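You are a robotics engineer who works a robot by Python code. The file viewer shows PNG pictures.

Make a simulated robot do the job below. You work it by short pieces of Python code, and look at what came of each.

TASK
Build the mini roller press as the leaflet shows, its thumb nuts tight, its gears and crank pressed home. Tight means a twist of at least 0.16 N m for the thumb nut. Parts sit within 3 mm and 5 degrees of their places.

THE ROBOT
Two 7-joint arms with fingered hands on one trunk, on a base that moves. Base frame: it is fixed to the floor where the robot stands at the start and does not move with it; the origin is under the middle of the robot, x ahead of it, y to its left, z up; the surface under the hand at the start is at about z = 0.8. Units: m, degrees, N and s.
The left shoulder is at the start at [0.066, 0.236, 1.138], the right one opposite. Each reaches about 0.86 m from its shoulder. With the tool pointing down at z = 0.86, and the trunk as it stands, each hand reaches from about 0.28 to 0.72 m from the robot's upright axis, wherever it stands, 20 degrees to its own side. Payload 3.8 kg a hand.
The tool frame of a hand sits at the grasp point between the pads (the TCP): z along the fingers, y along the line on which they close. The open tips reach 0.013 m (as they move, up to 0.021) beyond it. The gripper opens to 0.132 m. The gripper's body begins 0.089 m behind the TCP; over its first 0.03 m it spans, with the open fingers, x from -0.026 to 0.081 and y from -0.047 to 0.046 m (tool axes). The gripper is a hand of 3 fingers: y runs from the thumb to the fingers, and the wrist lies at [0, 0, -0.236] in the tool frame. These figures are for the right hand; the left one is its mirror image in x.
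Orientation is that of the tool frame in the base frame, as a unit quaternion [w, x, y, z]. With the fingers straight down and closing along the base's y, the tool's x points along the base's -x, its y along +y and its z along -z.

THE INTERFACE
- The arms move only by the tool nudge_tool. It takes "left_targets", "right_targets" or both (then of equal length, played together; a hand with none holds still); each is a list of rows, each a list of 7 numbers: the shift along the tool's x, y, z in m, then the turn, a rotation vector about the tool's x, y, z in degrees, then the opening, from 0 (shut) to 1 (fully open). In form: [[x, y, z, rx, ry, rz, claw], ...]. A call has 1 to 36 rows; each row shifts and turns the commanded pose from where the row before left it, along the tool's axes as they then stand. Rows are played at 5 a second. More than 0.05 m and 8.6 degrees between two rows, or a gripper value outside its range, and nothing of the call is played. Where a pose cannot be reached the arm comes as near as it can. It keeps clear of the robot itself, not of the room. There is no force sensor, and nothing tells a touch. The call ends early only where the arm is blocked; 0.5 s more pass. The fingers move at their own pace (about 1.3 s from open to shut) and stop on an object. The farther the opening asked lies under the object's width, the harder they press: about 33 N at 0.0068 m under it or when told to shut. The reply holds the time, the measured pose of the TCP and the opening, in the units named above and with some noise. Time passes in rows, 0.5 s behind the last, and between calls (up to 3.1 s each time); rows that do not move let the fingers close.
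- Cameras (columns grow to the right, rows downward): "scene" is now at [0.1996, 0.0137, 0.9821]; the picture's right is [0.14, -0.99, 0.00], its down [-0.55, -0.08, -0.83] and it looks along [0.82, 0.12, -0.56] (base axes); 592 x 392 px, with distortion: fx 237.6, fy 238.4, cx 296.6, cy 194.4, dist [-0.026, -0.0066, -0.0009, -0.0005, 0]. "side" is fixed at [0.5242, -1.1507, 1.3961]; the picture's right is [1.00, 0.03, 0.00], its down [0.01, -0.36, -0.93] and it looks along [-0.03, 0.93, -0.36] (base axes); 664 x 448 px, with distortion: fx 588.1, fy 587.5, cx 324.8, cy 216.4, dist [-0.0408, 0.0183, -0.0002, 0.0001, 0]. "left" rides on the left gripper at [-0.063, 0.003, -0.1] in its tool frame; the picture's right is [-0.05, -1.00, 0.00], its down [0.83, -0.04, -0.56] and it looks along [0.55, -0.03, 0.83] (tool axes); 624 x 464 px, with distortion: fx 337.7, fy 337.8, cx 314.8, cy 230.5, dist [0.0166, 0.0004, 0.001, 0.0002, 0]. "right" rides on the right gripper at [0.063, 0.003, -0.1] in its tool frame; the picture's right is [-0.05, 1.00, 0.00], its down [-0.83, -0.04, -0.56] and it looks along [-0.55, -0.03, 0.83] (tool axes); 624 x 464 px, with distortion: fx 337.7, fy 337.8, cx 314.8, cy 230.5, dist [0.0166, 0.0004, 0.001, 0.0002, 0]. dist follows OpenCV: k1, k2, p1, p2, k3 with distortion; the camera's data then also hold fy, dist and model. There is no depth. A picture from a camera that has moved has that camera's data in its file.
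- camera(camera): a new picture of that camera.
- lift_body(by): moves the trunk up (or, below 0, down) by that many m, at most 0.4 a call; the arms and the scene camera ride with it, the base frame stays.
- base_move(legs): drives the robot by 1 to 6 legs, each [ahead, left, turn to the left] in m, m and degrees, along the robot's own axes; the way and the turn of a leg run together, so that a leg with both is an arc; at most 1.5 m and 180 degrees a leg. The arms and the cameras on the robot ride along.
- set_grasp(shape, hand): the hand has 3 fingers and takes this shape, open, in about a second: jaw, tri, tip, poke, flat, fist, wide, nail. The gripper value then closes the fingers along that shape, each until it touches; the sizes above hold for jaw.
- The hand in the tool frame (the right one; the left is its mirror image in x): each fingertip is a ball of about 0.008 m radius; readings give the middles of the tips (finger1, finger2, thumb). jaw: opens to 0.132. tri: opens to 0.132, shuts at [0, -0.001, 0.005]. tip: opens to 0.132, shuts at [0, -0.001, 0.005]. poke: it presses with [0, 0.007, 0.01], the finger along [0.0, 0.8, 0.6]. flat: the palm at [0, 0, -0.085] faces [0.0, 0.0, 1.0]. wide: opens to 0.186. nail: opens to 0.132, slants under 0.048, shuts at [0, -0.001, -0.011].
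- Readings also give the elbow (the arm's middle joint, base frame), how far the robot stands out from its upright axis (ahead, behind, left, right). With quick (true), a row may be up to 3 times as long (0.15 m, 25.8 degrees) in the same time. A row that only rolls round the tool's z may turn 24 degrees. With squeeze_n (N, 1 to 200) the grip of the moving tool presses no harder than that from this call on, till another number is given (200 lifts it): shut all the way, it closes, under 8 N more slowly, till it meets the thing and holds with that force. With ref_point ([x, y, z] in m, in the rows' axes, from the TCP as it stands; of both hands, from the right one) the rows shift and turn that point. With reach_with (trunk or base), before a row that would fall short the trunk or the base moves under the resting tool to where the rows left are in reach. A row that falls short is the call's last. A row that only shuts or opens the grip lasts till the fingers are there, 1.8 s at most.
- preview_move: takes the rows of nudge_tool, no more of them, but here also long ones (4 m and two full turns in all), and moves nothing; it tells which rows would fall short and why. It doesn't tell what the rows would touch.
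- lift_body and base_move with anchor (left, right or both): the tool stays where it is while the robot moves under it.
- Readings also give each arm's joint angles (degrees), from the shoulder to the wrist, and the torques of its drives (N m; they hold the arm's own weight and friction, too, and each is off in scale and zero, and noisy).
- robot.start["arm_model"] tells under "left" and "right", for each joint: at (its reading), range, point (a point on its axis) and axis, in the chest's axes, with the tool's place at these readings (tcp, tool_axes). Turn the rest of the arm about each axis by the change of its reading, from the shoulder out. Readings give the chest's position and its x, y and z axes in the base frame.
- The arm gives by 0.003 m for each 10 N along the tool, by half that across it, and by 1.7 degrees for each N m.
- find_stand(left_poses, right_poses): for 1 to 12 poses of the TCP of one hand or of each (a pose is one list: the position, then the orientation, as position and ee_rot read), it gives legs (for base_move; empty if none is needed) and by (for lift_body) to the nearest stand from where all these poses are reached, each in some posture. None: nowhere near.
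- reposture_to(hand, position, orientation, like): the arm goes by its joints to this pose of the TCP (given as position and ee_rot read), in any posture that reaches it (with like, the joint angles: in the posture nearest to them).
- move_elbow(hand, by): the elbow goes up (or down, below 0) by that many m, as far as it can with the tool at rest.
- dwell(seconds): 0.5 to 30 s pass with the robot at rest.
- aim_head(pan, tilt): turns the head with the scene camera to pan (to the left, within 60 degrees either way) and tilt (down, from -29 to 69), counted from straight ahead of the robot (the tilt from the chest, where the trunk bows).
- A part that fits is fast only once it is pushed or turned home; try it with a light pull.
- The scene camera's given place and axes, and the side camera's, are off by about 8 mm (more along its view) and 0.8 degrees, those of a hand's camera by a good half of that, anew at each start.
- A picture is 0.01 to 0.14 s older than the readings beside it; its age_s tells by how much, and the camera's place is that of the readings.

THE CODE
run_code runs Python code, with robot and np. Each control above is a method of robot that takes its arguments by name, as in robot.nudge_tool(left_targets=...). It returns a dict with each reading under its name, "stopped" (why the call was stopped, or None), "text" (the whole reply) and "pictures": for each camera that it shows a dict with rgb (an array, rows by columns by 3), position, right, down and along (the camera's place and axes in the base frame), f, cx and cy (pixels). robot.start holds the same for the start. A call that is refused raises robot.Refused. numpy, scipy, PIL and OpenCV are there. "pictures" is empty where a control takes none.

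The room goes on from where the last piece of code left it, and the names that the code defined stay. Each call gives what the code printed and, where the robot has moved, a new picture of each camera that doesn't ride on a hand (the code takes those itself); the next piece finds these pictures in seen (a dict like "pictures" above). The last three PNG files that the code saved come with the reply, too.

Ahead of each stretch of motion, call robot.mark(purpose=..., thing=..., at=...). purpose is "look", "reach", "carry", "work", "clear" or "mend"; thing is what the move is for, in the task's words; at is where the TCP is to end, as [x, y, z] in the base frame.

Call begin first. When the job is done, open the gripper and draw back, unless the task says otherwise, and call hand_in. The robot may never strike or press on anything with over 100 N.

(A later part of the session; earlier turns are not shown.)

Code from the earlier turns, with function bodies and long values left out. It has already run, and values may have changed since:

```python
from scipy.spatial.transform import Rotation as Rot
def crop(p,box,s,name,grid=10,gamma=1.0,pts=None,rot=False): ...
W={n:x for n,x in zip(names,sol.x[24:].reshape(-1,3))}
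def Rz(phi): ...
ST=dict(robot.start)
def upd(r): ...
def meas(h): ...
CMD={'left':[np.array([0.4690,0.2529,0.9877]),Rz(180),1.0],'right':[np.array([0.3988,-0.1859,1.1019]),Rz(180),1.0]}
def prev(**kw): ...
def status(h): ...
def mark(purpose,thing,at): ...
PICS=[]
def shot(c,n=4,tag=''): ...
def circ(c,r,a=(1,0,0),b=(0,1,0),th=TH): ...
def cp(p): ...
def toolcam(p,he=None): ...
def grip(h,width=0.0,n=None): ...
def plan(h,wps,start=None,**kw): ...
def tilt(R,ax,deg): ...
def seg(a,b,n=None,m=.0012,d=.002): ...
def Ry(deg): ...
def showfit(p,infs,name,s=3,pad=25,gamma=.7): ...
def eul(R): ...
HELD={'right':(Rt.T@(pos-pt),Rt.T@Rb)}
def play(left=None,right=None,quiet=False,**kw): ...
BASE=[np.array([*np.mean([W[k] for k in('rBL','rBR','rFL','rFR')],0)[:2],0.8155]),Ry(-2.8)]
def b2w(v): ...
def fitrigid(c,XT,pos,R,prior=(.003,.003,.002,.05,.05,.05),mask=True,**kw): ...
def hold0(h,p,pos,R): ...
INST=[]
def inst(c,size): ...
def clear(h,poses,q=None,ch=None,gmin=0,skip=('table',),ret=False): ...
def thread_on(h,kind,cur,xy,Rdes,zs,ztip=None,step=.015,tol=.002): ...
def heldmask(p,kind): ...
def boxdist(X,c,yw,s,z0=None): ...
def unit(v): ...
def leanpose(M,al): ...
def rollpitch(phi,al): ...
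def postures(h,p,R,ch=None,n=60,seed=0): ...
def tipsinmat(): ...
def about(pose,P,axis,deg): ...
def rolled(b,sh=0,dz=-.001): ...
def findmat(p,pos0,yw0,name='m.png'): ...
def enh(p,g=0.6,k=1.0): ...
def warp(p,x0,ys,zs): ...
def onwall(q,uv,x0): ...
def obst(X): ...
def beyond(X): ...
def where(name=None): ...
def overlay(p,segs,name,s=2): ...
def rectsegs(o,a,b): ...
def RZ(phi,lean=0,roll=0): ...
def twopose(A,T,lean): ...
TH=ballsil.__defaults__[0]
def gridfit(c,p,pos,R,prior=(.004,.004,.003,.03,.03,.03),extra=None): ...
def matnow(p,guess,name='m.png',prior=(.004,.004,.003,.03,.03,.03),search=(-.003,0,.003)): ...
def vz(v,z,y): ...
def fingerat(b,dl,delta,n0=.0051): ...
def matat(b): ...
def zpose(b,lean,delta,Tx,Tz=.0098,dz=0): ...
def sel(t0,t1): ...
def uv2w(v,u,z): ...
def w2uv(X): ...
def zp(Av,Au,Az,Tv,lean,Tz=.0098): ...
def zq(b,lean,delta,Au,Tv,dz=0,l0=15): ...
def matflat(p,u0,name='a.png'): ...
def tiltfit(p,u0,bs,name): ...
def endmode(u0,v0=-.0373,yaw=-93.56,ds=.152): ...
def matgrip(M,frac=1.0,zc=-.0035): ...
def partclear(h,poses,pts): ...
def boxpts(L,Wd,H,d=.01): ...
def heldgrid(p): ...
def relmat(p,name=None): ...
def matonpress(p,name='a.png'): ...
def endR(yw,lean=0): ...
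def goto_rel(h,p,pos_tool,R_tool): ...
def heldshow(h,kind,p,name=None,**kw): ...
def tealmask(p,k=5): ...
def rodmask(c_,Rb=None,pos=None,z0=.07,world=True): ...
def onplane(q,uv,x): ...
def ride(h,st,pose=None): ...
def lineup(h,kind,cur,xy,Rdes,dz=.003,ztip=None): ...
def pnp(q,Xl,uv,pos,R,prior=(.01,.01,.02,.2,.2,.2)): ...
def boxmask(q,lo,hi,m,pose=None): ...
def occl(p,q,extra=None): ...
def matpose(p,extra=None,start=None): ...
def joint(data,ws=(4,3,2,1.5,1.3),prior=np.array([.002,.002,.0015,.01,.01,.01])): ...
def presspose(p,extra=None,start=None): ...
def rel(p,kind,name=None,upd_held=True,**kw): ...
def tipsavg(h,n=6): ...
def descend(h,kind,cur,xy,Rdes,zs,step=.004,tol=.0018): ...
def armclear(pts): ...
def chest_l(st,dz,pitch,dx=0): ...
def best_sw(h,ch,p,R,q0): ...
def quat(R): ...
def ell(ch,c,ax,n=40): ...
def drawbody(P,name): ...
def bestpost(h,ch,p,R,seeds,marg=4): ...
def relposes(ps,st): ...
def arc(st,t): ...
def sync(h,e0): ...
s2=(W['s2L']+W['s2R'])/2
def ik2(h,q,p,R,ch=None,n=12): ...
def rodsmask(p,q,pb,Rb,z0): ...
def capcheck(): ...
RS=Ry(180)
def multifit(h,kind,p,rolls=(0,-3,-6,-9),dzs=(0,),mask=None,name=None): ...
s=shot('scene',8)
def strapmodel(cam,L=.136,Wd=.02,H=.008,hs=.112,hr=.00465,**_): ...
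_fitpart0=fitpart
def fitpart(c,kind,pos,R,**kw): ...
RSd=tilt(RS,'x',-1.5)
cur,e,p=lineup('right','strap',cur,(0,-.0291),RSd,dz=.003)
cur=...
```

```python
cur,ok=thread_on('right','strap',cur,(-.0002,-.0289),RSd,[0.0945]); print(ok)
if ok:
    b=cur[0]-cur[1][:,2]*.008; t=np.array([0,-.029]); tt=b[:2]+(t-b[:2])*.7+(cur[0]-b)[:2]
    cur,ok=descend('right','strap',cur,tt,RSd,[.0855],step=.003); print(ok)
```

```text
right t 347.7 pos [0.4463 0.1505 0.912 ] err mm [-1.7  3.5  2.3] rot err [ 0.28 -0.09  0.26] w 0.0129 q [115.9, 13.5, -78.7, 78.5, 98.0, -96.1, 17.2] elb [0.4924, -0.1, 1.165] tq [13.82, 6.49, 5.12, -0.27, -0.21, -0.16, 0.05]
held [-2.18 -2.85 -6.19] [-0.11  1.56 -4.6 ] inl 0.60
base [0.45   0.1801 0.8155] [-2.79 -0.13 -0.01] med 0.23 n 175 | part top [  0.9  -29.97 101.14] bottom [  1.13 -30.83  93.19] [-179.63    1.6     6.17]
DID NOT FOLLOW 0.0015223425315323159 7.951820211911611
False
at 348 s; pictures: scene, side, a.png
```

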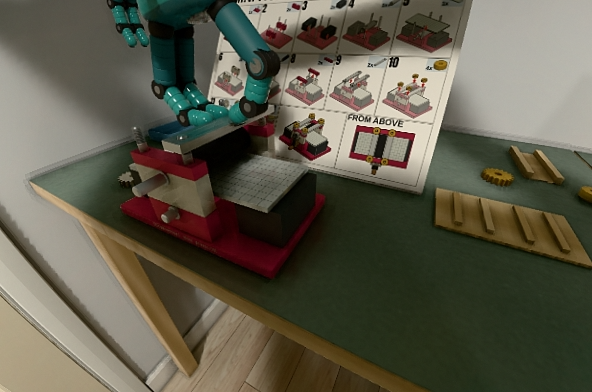

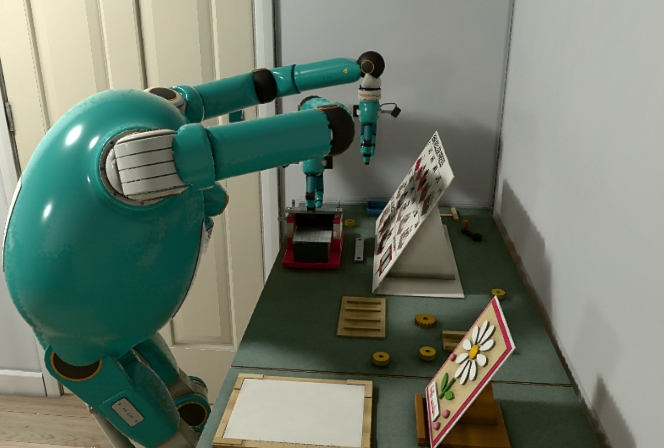

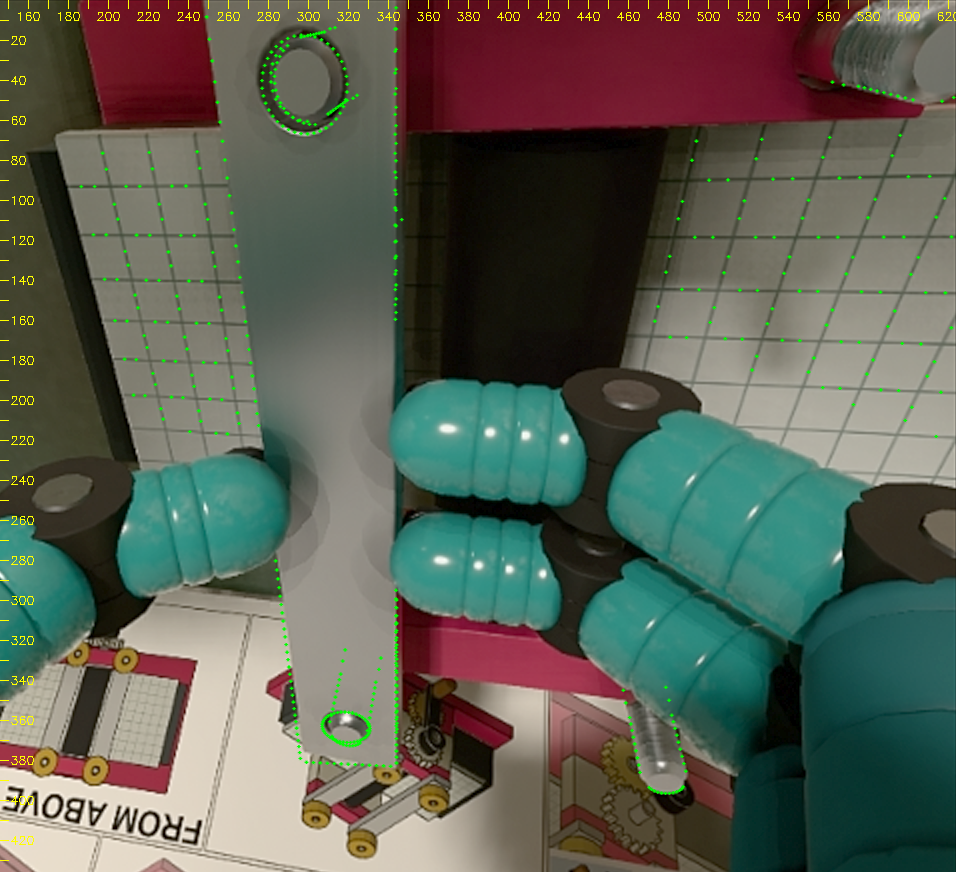

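```python
RIM=[False]
def strapmodel(cam,L=.136,Wd=.02,H=.008,hs=.112,hr=.00465,**_):
    x,y=L/2,Wd/2; S=[]
    for s in(-1,1):
        S.append(seg((-x,s*y,0),(x,s*y,0),d=.002)); S.append(seg((s*x,-y,0),(s*x,y,0),d=.0008))
        if cam[1]*s>y+.002: S.append(seg((-x,s*y,-H),(x,s*y,-H),d=.002))
        if not RIM[0]: continue
        c=np.array([s*hs/2,0,0.]); S.append(circ(c,hr+.0001,th=TH))
        X,T=circ(c-[0,0,H],hr,th=TH); t=H/(cam[2]+H); Y=X+(cam-X)*t; ok=np.hypot(*(Y-c)[:,:2].T)<hr-.0005
        if ok.any(): S.append((X[ok],T[ok]))
    return np.vstack([s[0] for s in S]),np.vstack([s[1] for s in S])
def fitpart(c,kind,pos,R,**kw):
    if kind=='strap':
        kw.setdefault('prior',(.003,.003,.002,.1,.05,.05) if RIM[0] else (.001,.002,.002,.02,.02,.02))
        if not RIM[0]: kw.setdefault('ws',(3,2,1.3,1.3))
        return fitrigid(c,strapmodel(R.T@(c['position']-pos)),pos,R,**kw)
    return _fitpart0(c,kind,pos,R,**kw)
HS=(np.array([-.00168,-.00282,-.00763]),np.diag([1,-1,-1.])@Rot.from_euler('ZYX',[0,.07,-12.4],degrees=True).as_matrix())
HELD['right']=HS; p=PICS[-1]; cur=rel(p,'strap','b.png')
b=cur[0]-cur[1][:,2]*.008; t=np.array([0,-.029]); tt=b[:2]+(t-b[:2])*.7+(cur[0]-b)[:2]; print(tt)
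if abs(cur[0][2]-.1025)<.002:
    cur,ok=descend('right','strap',cur,tt,RSd,[.0855],step=.003); print(ok)
```

```text
held [-2.23 -2.79 -7.36] [ -0.03  -0.03 -12.27] inl 0.86
base [0.45   0.1802 0.8155] [-2.78 -0.1   0.03] med 0.23 n 174 | part top [  0.94 -29.65 102.28] bottom [  0.94 -29.44  94.29] [-179.85    0.05   -1.47]
[ 0.0003 -0.0293]
right t 348.8 pos [0.4467 0.1513 0.9059] err mm [-0.8  3.9  5. ] rot err [ 0.25 -0.13  0.41] w 0.0131 q [115.4, 13.1, -79.0, 78.2, 97.5, -95.7, 17.2] elb [0.4938, -0.1, 1.1609] tq [11.58, 5.32, 3.52, -0.35, -0.49, 0.43, 0.06]
held [-2.62 -2.71 -7.67] [ -0.07  -0.25 -11.72] inl 0.88
base [0.4488 0.1783 0.8161] [-2.72 -0.25 -0.05] med 0.21 n 159 | part top [  1.23 -28.79  97.19] bottom [  1.18 -28.65  89.19] [-179.94   -0.31   -0.97]
DID NOT FOLLOW 0.000501871189218121 0.601815536986347
False
at 349 s; pictures: scene, side, b.png, a.png
```

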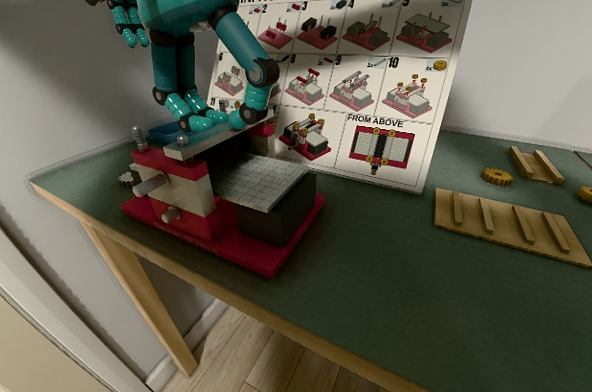

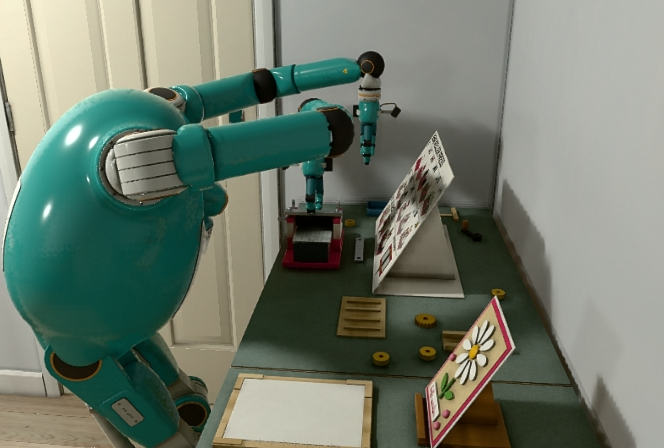

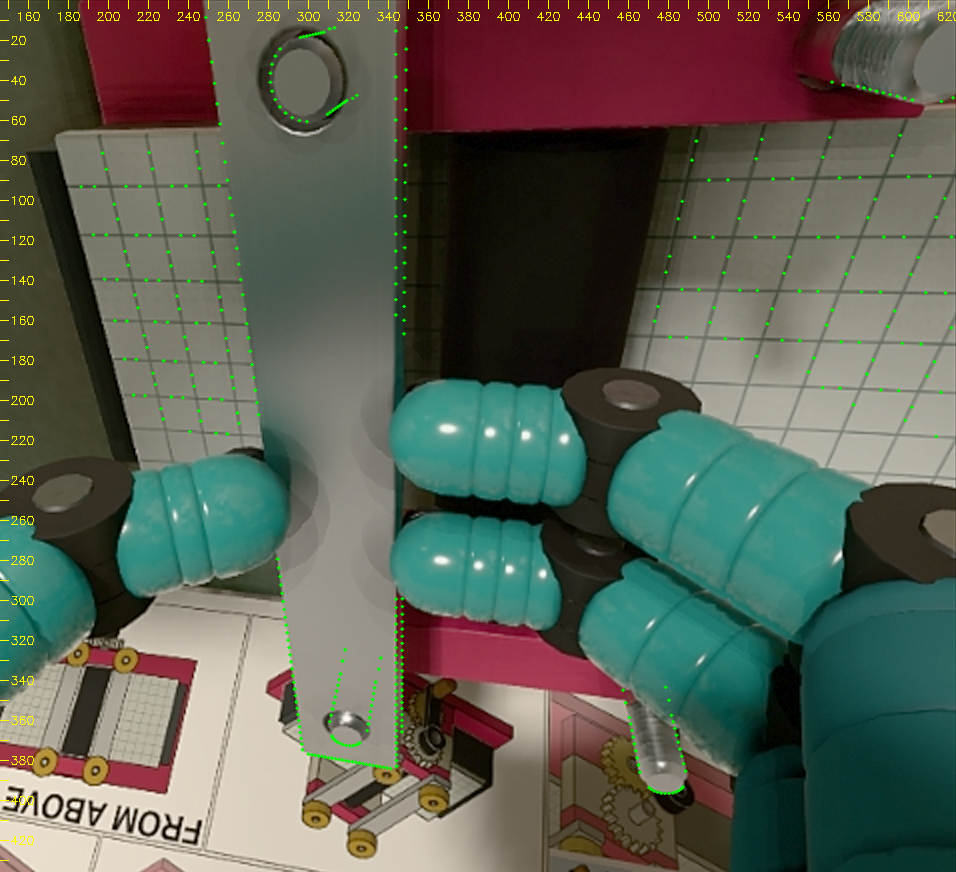

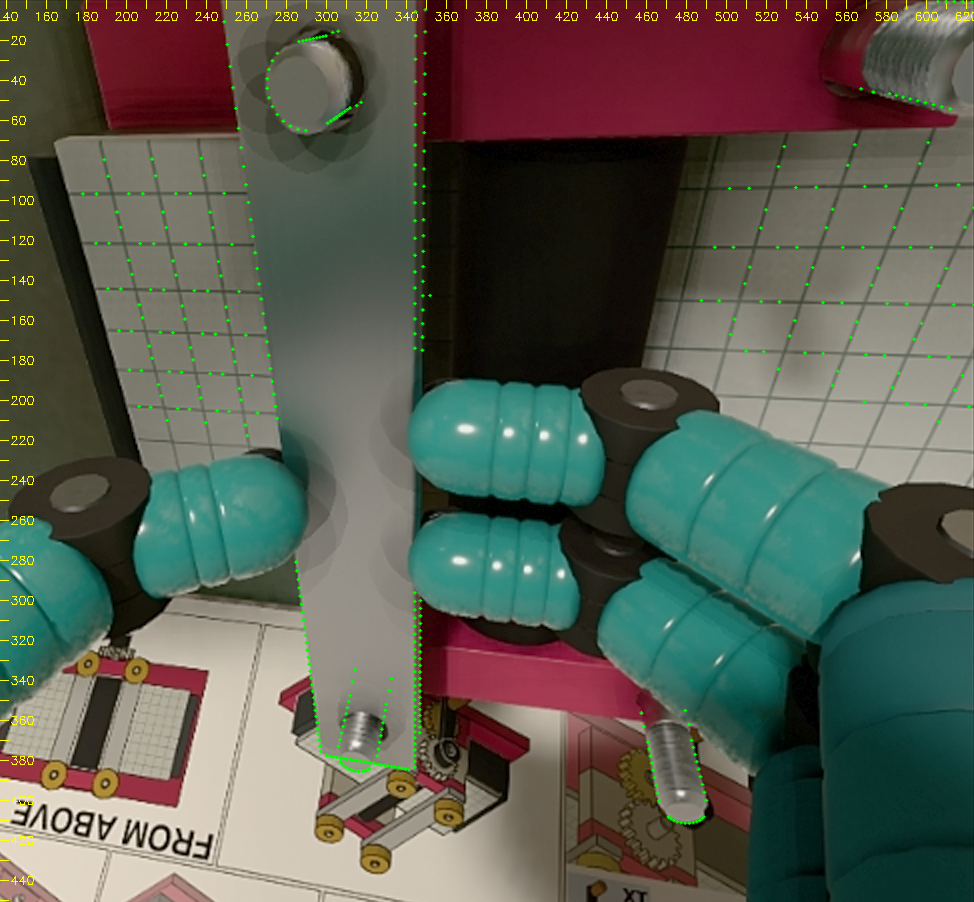

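```python
c0,Rc,g=CMD['right']; ex,ey=BASE[1][:,0],BASE[1][:,1]
play(right=[(c0+[0,0,.003],Rc,g),(c0+[0,0,.003]-ey*.0006-ex*.0003,Rc,g),(c0+[0,0,.0015]-ey*.0009-ex*.0004,Rc,g),(c0-ey*.0007-ex*.0004,Rc,g)])
HELD['right']=HS; p=shot('right'); cur=rel(p,'strap','a.png')
```

```text
right t 353.3 pos [0.4456 0.1501 0.9044] err mm [-1.5  3.4  3.5] rot err [ 0.37 -0.13  0.41] w 0.0128 q [115.2, 13.3, -79.0, 78.6, 97.3, -95.7, 17.4] elb [0.4954, -0.1012, 1.1574] tq [11.26, 5.58, 3.58, 0.46, -0.35, 0.33, 0.08]
held [-1.81 -2.6  -7.81] [ -0.02  -0.05 -10.81] inl 0.91
base [0.4489 0.1788 0.8184] [-2.89 -0.15 -0.05] med 0.23 n 159 | part top [ -0.24 -29.54  96.59] bottom [ -0.23 -29.52  88.59] [-179.81    0.02   -0.14]
at 354 s; pictures: scene, side, a.png
```

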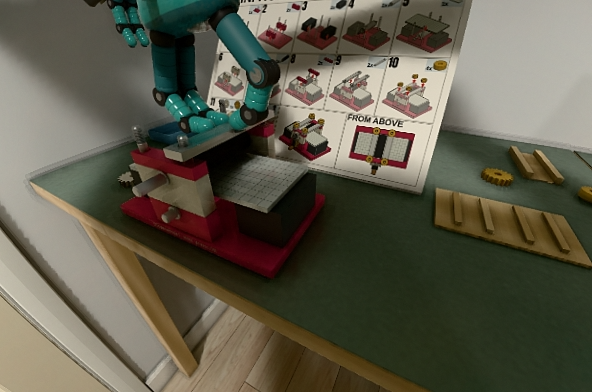

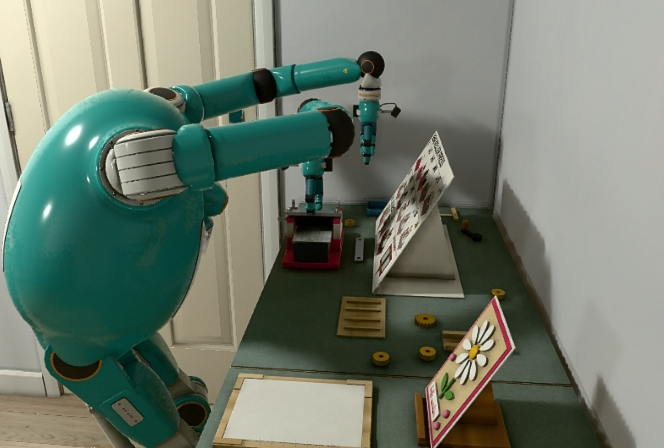

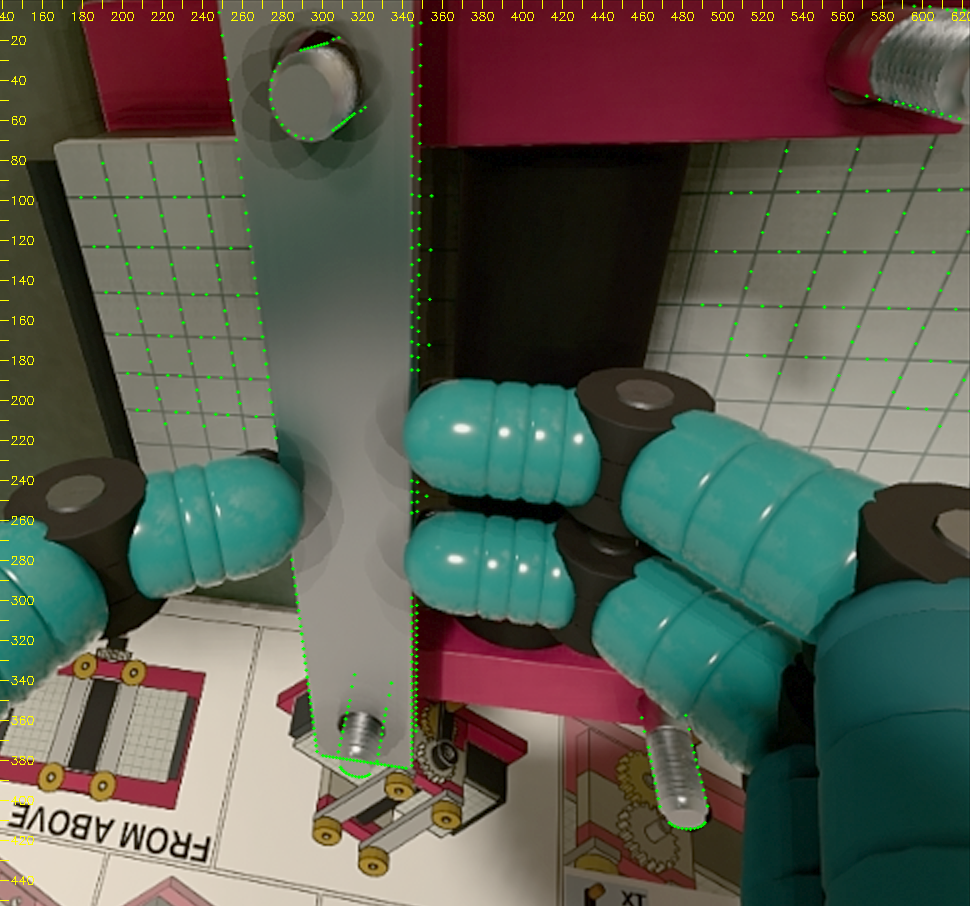

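```python
c0,Rc,g=CMD['right']
W_=[(0,0,.0018),(.0006,.0001,.0018),(.0009,.0005,.0016),(.0005,.0009,.0014),(.0002,.0003,.0012),(.0005,.0002,0)]
play(right=[(c0+ex*a+ey*b+[0,0,d],Rc,g) for a,b,d in W_])
HELD['right']=HS; p=shot('right'); cur=rel(p,'strap','a.png'); crop(p,(250,0,350,90),9,'b.png',gamma=.7)
```

```text
right t 358.2 pos [0.4457 0.1506 0.9027] err mm [-1.9  3.7  1.8] rot err [ 0.26 -0.01  0.51] w 0.0123 q [114.9, 13.2, -79.1, 78.6, 97.1, -95.5, 17.3] elb [0.4941, -0.1014, 1.1545] tq [14.03, 7.57, 5.07, 0.35, -0.19, -0.12, 0.11]
held [-1.75 -2.53 -7.66] [ -0.03  -0.62 -10.48] inl 0.89
base [0.4507 0.179  0.8166] [-2.79 -0.31  0.1 ] med 0.20 n 158 | part top [  0.24 -29.34  93.33] bottom [  0.14 -29.4   85.33] [-179.97   -0.69    0.39]
at 358 s; pictures: scene, side, a.png, b.png
```

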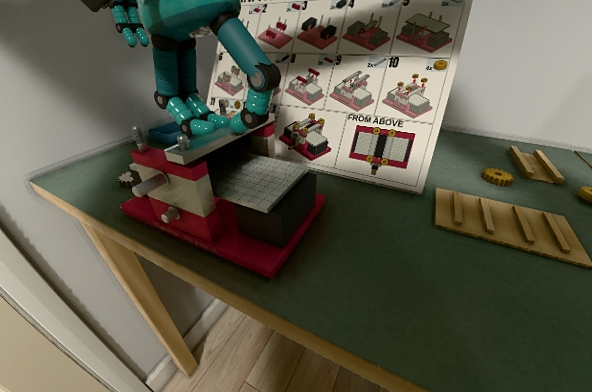

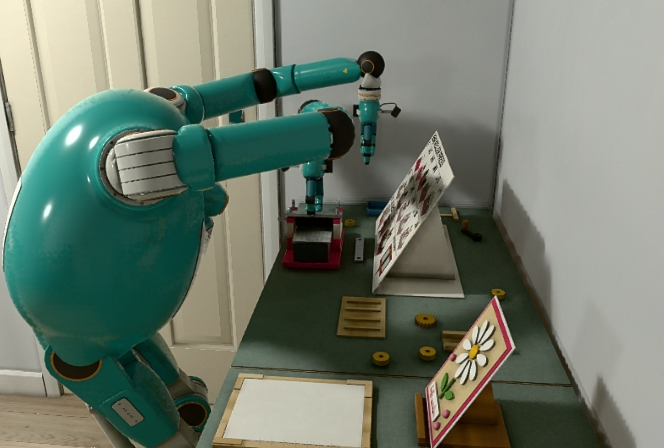

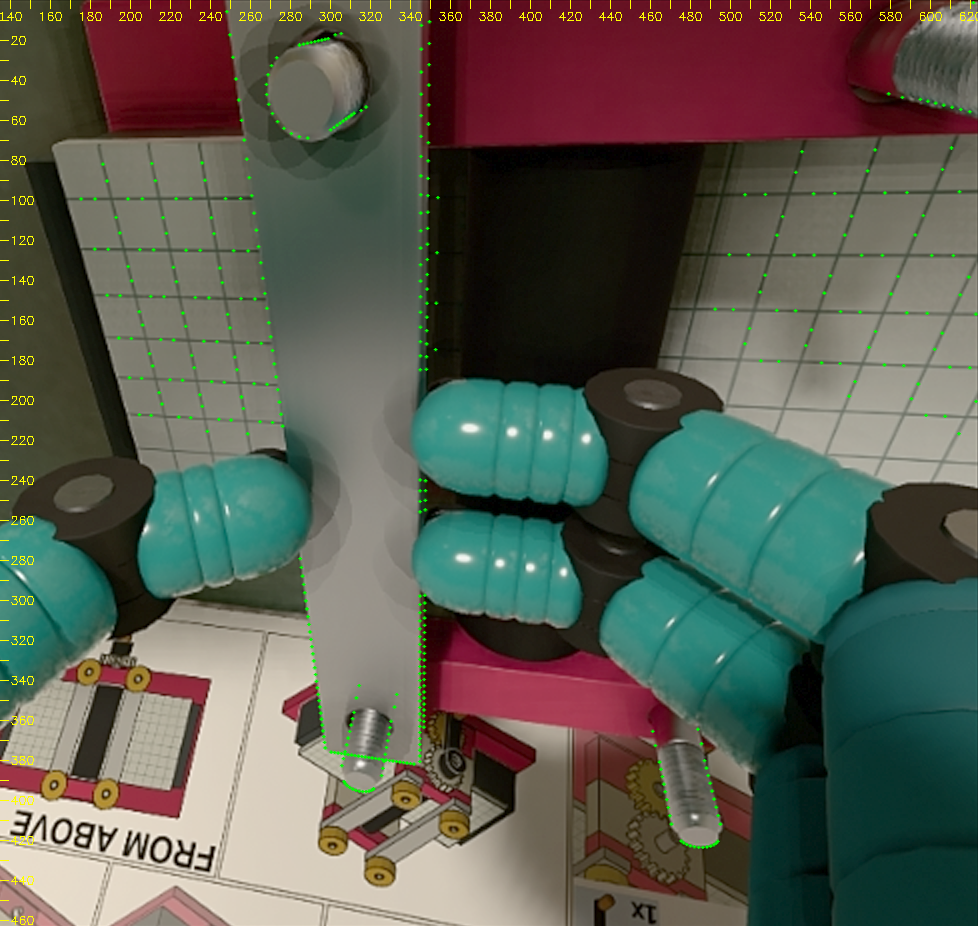

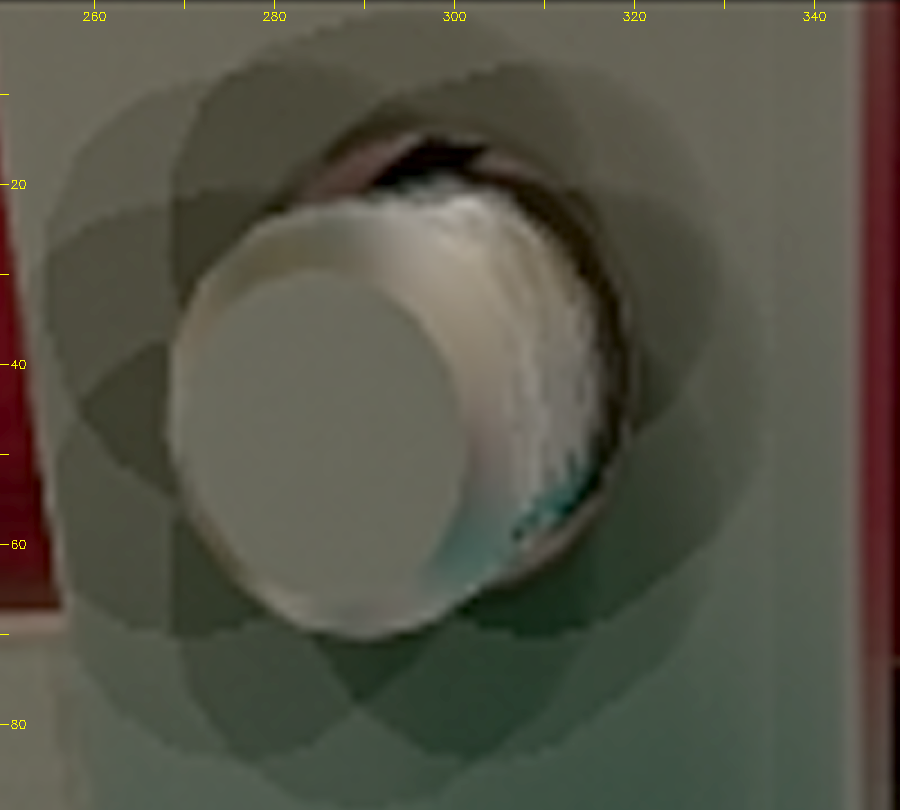

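```python
c0,Rc,g=CMD['right']
play(right=[(c0+[0,0,-.0017],Rc,g)],quiet=True)
mark('clear','grey strap',CMD['right'][0]+[0,0,.05])
grip('right',0.031,18)
p=shot('right'); q=cp(p); pb,Rb,_=presspose(p,heldmask(p,'strap'))
pos,R,inf=fitpart(q,'strap',pb+Rb@np.array([0,-.029,.0902]),Rb@RS,mask=rodsmask(p,q,pb,Rb,.093)); a=Rb.T@(pos-pb); print(np.round(a*1000,2),eul(Rb.T@R),inf['inl']); showfit(q,[inf],'a.png',2,pad=70)
s=shot('scene',8); crop(s,(110,80,300,220),6,'c.png',gamma=.7)
```

```text
width 0.0296 tips [[0.0119, 0.0228, -0.0106], [-0.0123, 0.0233, -0.0111], [-0.0003, -0.025, -0.012]]
[ -0.08 -28.94  90.69] [179.92  -0.77   4.72] 0.8374384236453202
at 360 s; pictures: scene, side, a.png, c.png
```

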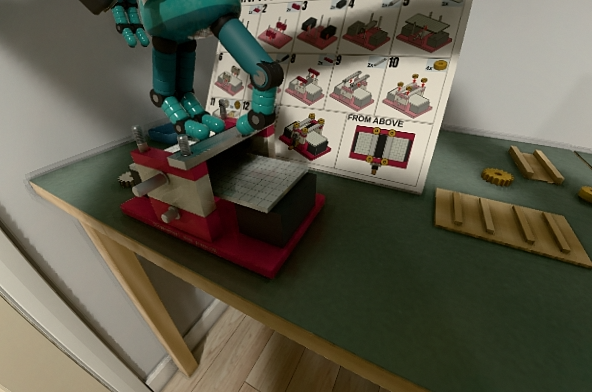

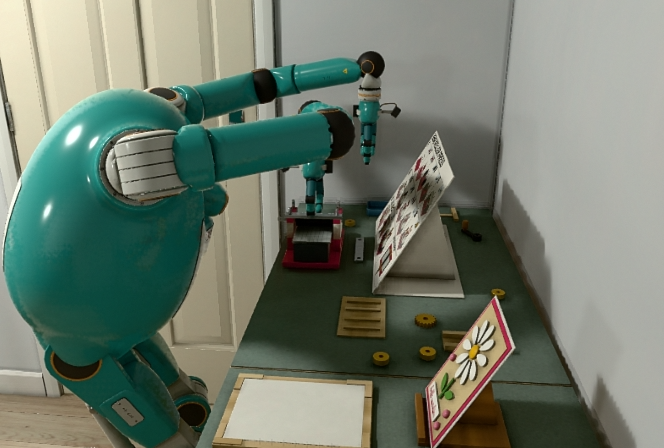

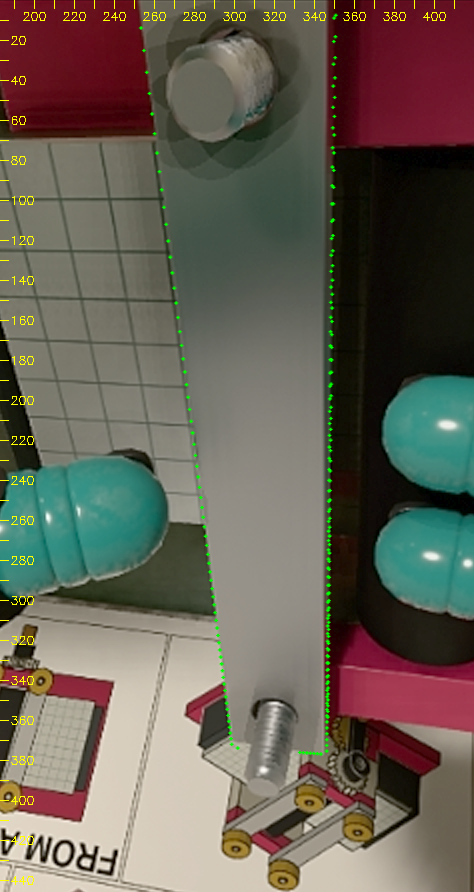

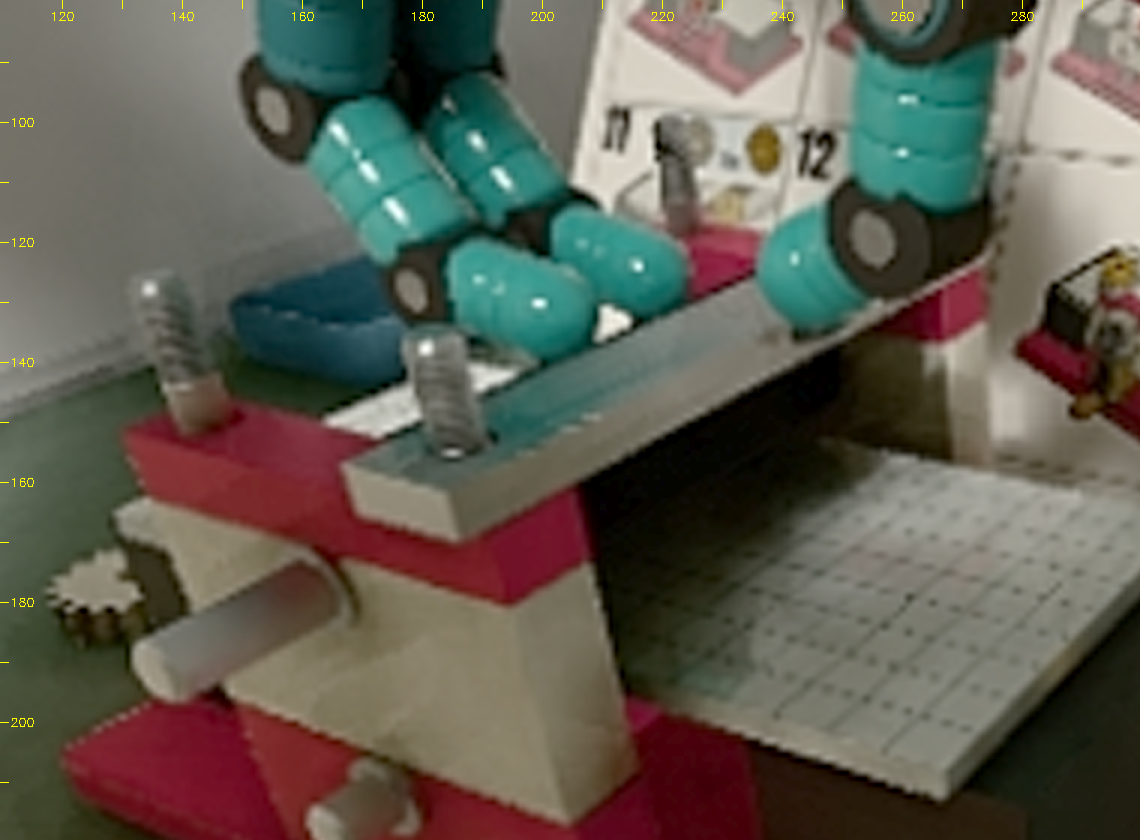

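```python
inst((0,-0.029,0.0862),(0.136,0.02,0.008))
def pressdist(X):
    Y=(X-BASE[0])@BASE[1]; B=list(INST)+[(np.array([-.065,-.11,-.0145]),np.array([.065,.11,0])),(np.array([-.094,-.005,.0596]),np.array([-.064,.005,.0696])),(np.array([-.079,-.005,.021]),np.array([-.064,.005,.031]))]
    return np.min([np.linalg.norm(np.maximum(np.maximum(lo-Y,Y-hi),0),axis=1) for lo,hi in B],0)
_obst5=obst
def obst(X):
    D=_obst5(X); D['press']=pressdist(X); return D
d=W['s2L']-W['s2R']; sy2=np.degrees(np.arctan2(d[1],d[0])); print(s2,sy2)
RL=Rz(sy2+90)
CMD['left'][0]=meas('left')[0]
psL=plan('left',[(s2+[0.0,0.03,.15],RL,None),(s2+[0,0,.125],RL,None)],step=.035)
o=clear('left',psL,ret=True)
ps=[(s2+[0,0,z],RL,1.15) for z in np.linspace(.125,.003,12)]; clear('left',ps,o[-1][0])
c0=CMD['right'][0].copy(); print(W['n1'])
psR=plan('right',[(c0+[0,0,.055],None,None),((0.53,-0.08,0.95),Rz(215),None),(W['n1']+[0,.01,.075],Rz(267),None)],step=.045,blend=.03)
clear('right',psR); r=prev(right=psR)
print(len(psL),len(psR))
```

```text
[0.5594 0.1745 0.8084] 87.67682859297044
left n 9 ikerr 0.0001 q end [ 98.  49. -62.  94. -91.  98. -42.] elbow [0.349 0.383 1.13 ] {'hand-rods': (32, 8), 'hand-press': (37, 8)}
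left n 12 ikerr 0.0001 q end [  88.   45.  -68.   92. -101.   87.  -43.] elbow [0.343 0.38  1.069] {'hand-leaflet': (14, 11), 'hand-rods': (16, 11), 'hand-lplate': (18, 11), 'hand-press': (19, 11)}
[ 0.5884 -0.2977  0.8145]
right n 16 ikerr 0.0001 q end [  83.   94.  -67.  118.   95.  -78. -118.] elbow [ 0.414 -0.524  1.183] {'hand-rods': (31, 2), 'hand-press': (2, 0)}
every row is in reach
9 16
at 360 s; pictures: scene, side
```

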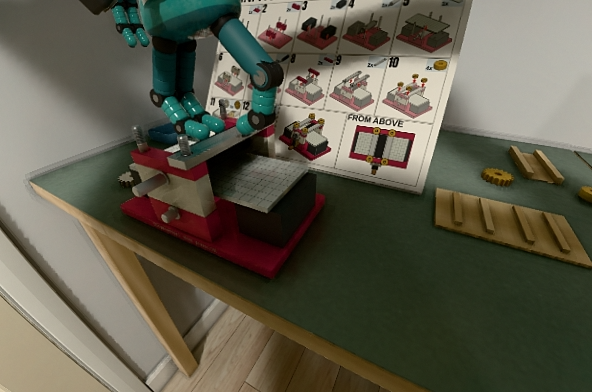

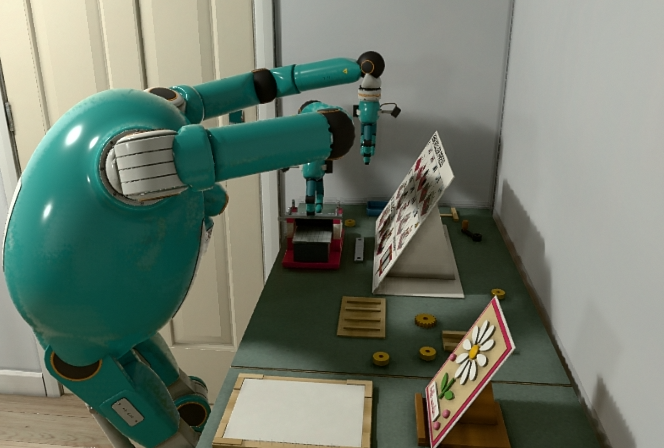

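```python
mark('reach','grey strap',s2+[0,0,.004])
play(left=[tuple(CMD['left'])]*7+psL,right=psR)
r=upd(robot.set_grasp(shape='wide',hand='left')); CMD['left'][2]=1.0; print(ST['left_width'],ST['left_fingertips'])
p=shot('left'); q=cp(p); RIM[0]=True
pos,R,inf=fitpart(q,'strap',s2,Ry(sy2),mask=tealmask(p),prior=(.004,.004,.002,.003,.003,.05)); print(pos,eul(R),inf['inl']); showfit(q,[inf],'a.png',2,pad=300)
```

```text
left t 363.9 pos [0.5607 0.1745 0.9322] err mm [ 1.3  0.  -1.2] rot err [ 0.68 -0.24  0.26] w 0.0656 q [98.3, 48.8, -61.8, 94.3, -91.9, 98.4, -41.1] elb [0.3483, 0.3818, 1.13] tq [16.09, 5.83, 7.19, 0.42, -0.06, -0.03, -0.28]
right t 363.9 pos [ 0.5881 -0.2837  0.8892] err mm [-0.3  4.  -0.3] rot err [0.25 0.24 0.08] w 0.0296 q [83.2, 94.1, -67.3, 118.0, 95.5, -78.6, -117.2] elb [0.4192, -0.5221, 1.1805] tq [8.48, 9.39, 4.6, 0.18, -0.3, 0.01, 0.12]
0.1518 [[-0.0118, 0.1007, -0.0121], [0.0114, 0.1013, -0.0122], [0.0, -0.0967, -0.01]]
[0.5593 0.1743 0.8082] [87.63  0.    0.06] 0.7734806629834254
at 365 s; pictures: scene, side, a.png
```

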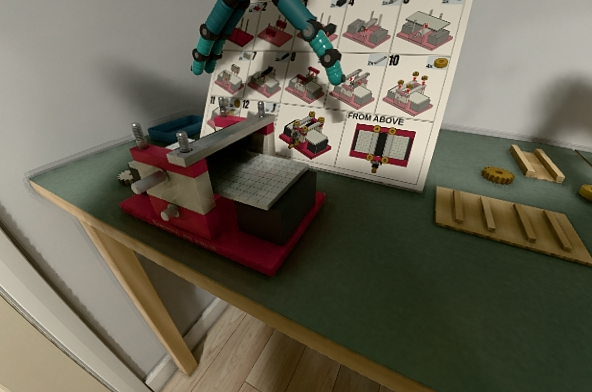

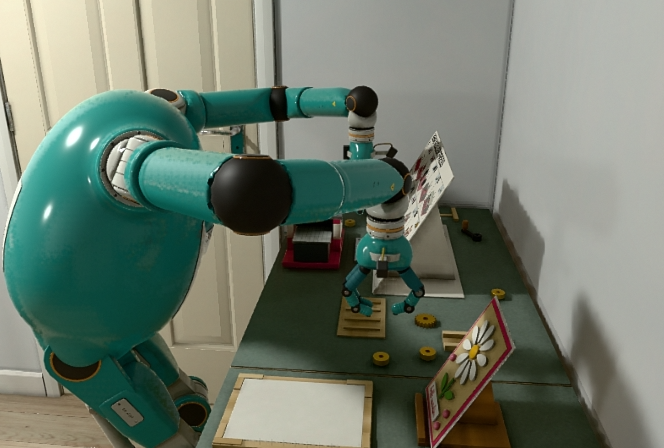

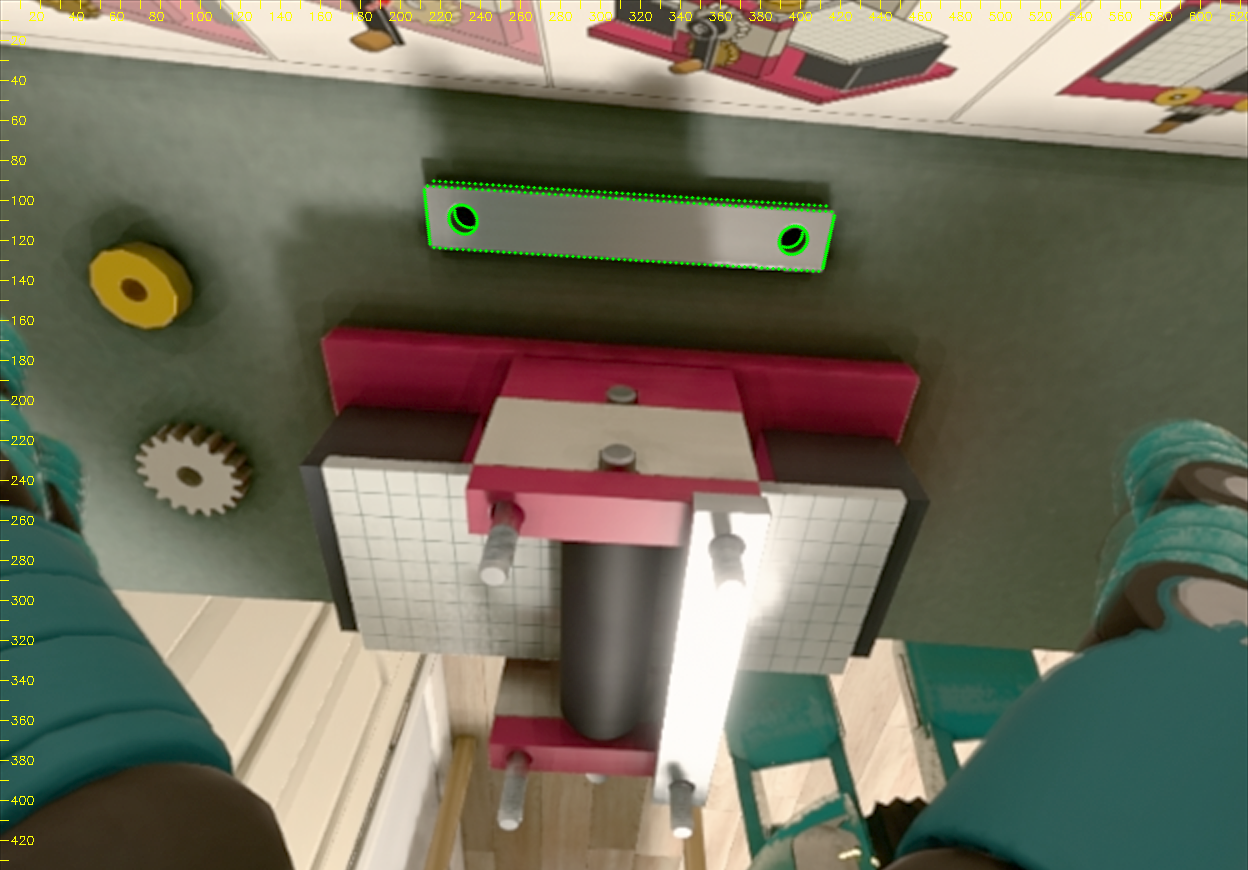

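```python
Rt=Rz(eul(R)[0]+90); pc,Rc=goto_rel('left',p,pos+[0,0,.035]+Rt@[0,0.0005,0],Rt)
ps=plan('left',[(pc,Rc,None)],step=.02); ps=[(a,b,.147/.186) for a,b,_ in ps]
play(left=ps); print(ST['left_fingertips'])
p=shot('left'); q=cp(p)
pos,R,inf=fitpart(q,'strap',pos,R,mask=tealmask(p),prior=(.003,.003,.002,.003,.003,.05)); print(pos,eul(R),inf['inl']); showfit(q,[inf],'a.png',2,pad=300)
```

```text
left t 366.8 pos [0.5603 0.1746 0.8428] err mm [ 0.5  0.4 -1.2] rot err [0.51 0.03 0.02] w 0.1468 q [90.6, 46.6, -65.8, 93.0, -98.8, 90.5, -43.1] elb [0.3432, 0.3842, 1.0827] tq [14.92, 5.87, 7.07, 1.02, -0.08, 0.02, -0.22]
[[-0.012, 0.081, 0.0009], [0.0113, 0.0812, 0.0016], [0.0006, -0.0819, 0.0003]]
[0.5587 0.1743 0.8083] [87.57  0.02  0.18] 0.8659217877094972
at 367 s; pictures: scene, side, a.png
```

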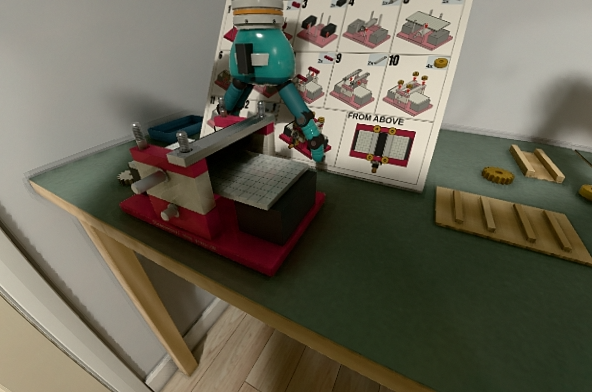

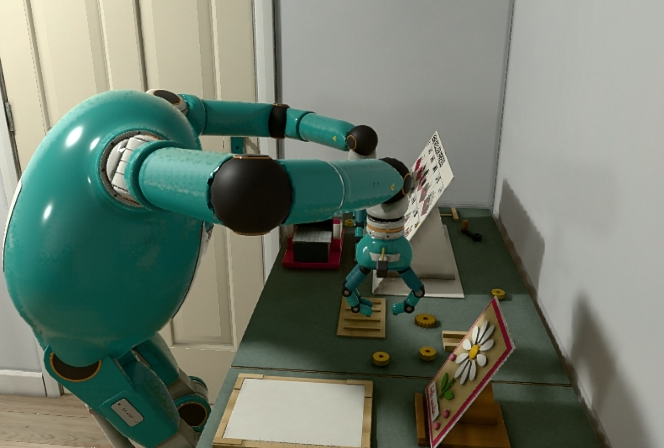

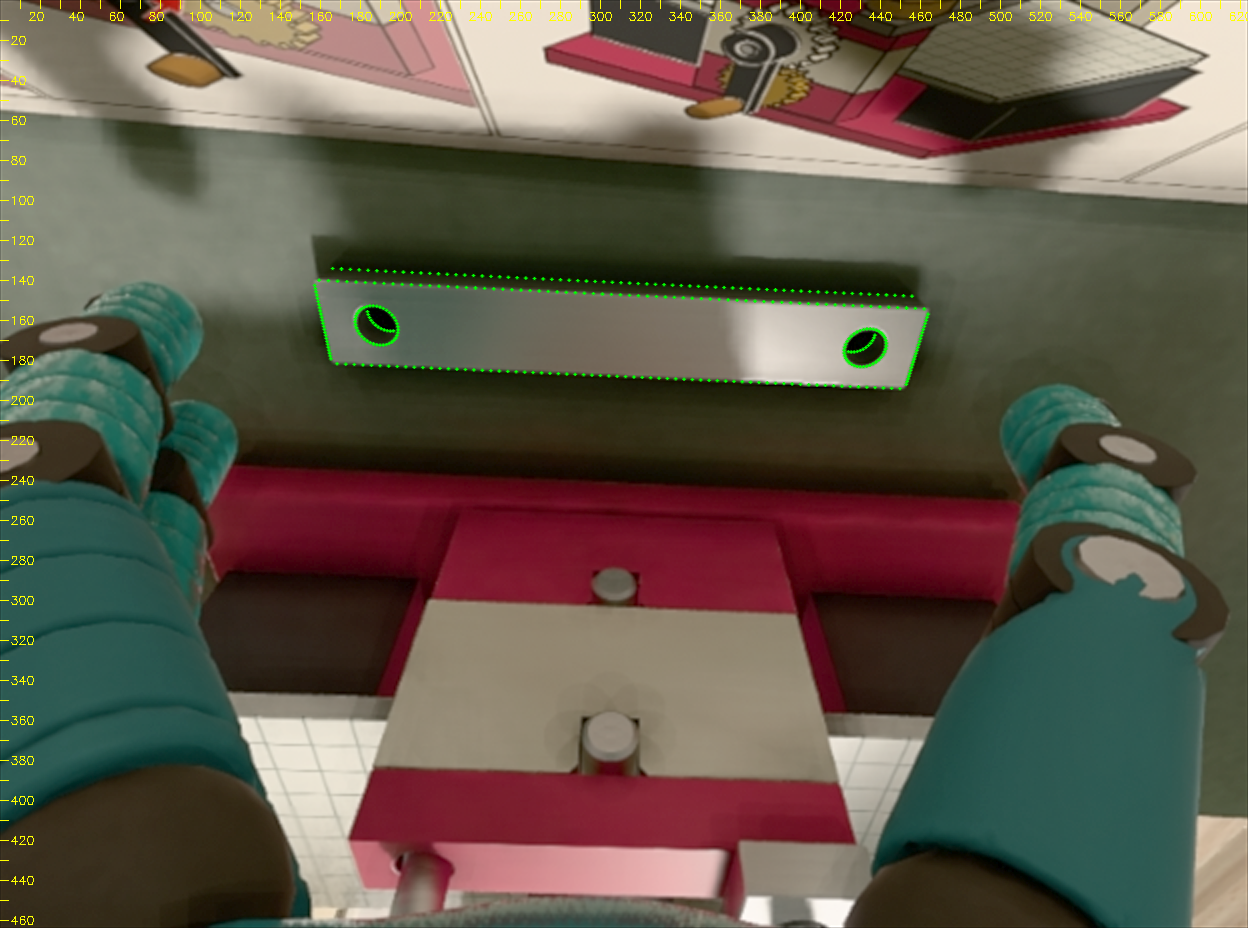

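```python
Rt=Rz(eul(R)[0]+90); pc,Rc=goto_rel('left',p,pos+[0,0,.0031]+Rt@[0,0.0005,0],Rt)
ps=plan('left',[(pc,Rc,None)],step=.012); play(left=ps); clear('left',[tuple(CMD['left'])],gmin=1.15)
p2=shot('left'); hold0('left',p2,pos,R); heldshow('left','strap',p2,'a.png',mask=tealmask(p2))
hp=HELD['left'][0]
if abs(hp[2]-.0031)<.0007 and abs(hp[0])<.0012 and abs(hp[1]+.0005)<.002:
    grip('left',0,15); status('left')
    p2=shot('left'); heldshow('left','strap',p2,'a.png',mask=tealmask(p2))
```

```text
left t 368.3 pos [0.5595 0.1759 0.8105] err mm [-0.1  2.4 -1.5] rot err [ 0.51  0.18 -0.21] w 0.1466 q [88.1, 45.3, -67.4, 91.6, -101.4, 87.6, -43.8] elb [0.3446, 0.38, 1.065] tq [14.9, 6.32, 7.06, 1.44, -0.12, 0.0, -0.21]
left n 1 ikerr 0.0000 q end [  88.   45.  -67.   92. -101.   87.  -44.] elbow [0.342 0.381 1.066] {'hand-leaflet': (14, 0), 'hand-rods': (16, 0), 'hand-lplate': (18, 0), 'hand-press': (19, 0)}
held [ 0.23 -1.16  2.75] world [87.59 -0.12  0.99] inl 0.88 tips in part [[82.1, -12.4, 1.9], [82.4, 10.9, 0.8], [-81.5, -0.4, 3.4]]
width 0.1298 tips [[-0.0124, 0.0727, 0.0049], [0.0121, 0.0752, 0.0042], [-0.0003, -0.0779, 0.0026]]
left t 369.4 pos [0.5596 0.176  0.811 ] err mm [ 0.   2.5 -1. ] rot err [ 0.5  -0.16  0.25] w 0.1298 q [88.0, 45.5, -67.3, 91.8, -101.5, 87.5, -43.2] elb [0.3435, 0.3805, 1.0664] tq [13.78, 5.62, 6.62, 1.61, 0.22, -0.27, -0.13]
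held [ 0.47 -1.89  3.23] world [87.9   0.02  1.07] inl 0.85 tips in part [[74.6, -12.9, -1.4], [77.1, 11.6, -1.3], [-76.0, -0.7, 0.7]]
at 369 s; pictures: scene, side, a.png
```

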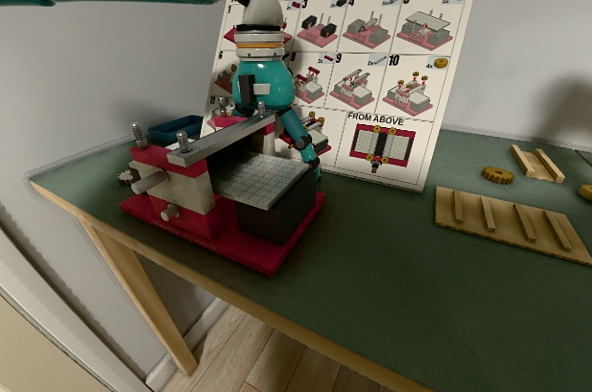

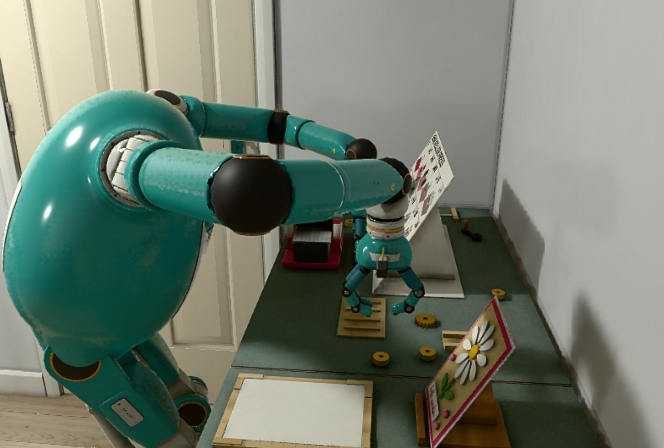

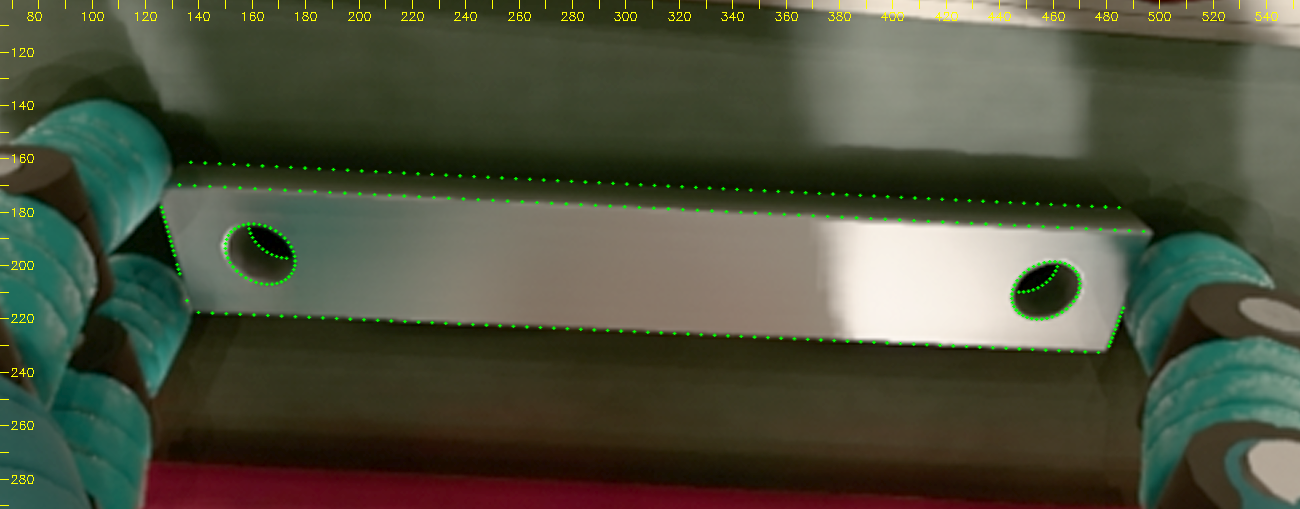

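```python
mark('carry','grey strap',b2w(np.array([0,.029,.0902+.003])))
c0,Rc,g=CMD['left']; h0=HELD['left']
play(left=[(c0+[0,0,d],Rc,g) for d in(0,.0007,.0015,.003,.005,.009)]); print(ST['left_fingertips'])
p=shot('left'); inf=heldshow('left','strap',p,'a.png',mask=tealmask(p)); print('slip',(HELD['left'][0]-h0[0])*1000)
```

```text
left t 371.1 pos [0.5604 0.1761 0.8201] err mm [ 0.8  2.6 -0.9] rot err [ 0.73 -0.05  0.13] w 0.1247 q [88.9, 45.6, -67.0, 92.1, -100.9, 88.5, -43.1] elb [0.344, 0.3827, 1.0697] tq [13.67, 6.64, 6.4, 1.05, -0.02, -0.1, -0.29]
[[-0.012, 0.0661, 0.0079], [0.0116, 0.0686, 0.0061], [0.0002, -0.0683, 0.0056]]
held [0.88 1.28 4.95] world [88.87  2.9   1.31] inl 0.29 tips in part [[64.6, -14.3, 0.9], [67.5, 9.3, 2.3], [-69.4, 0.8, -4.4]]
slip [0.4068 3.172  1.7215]
at 371 s; pictures: scene, side, a.png
```

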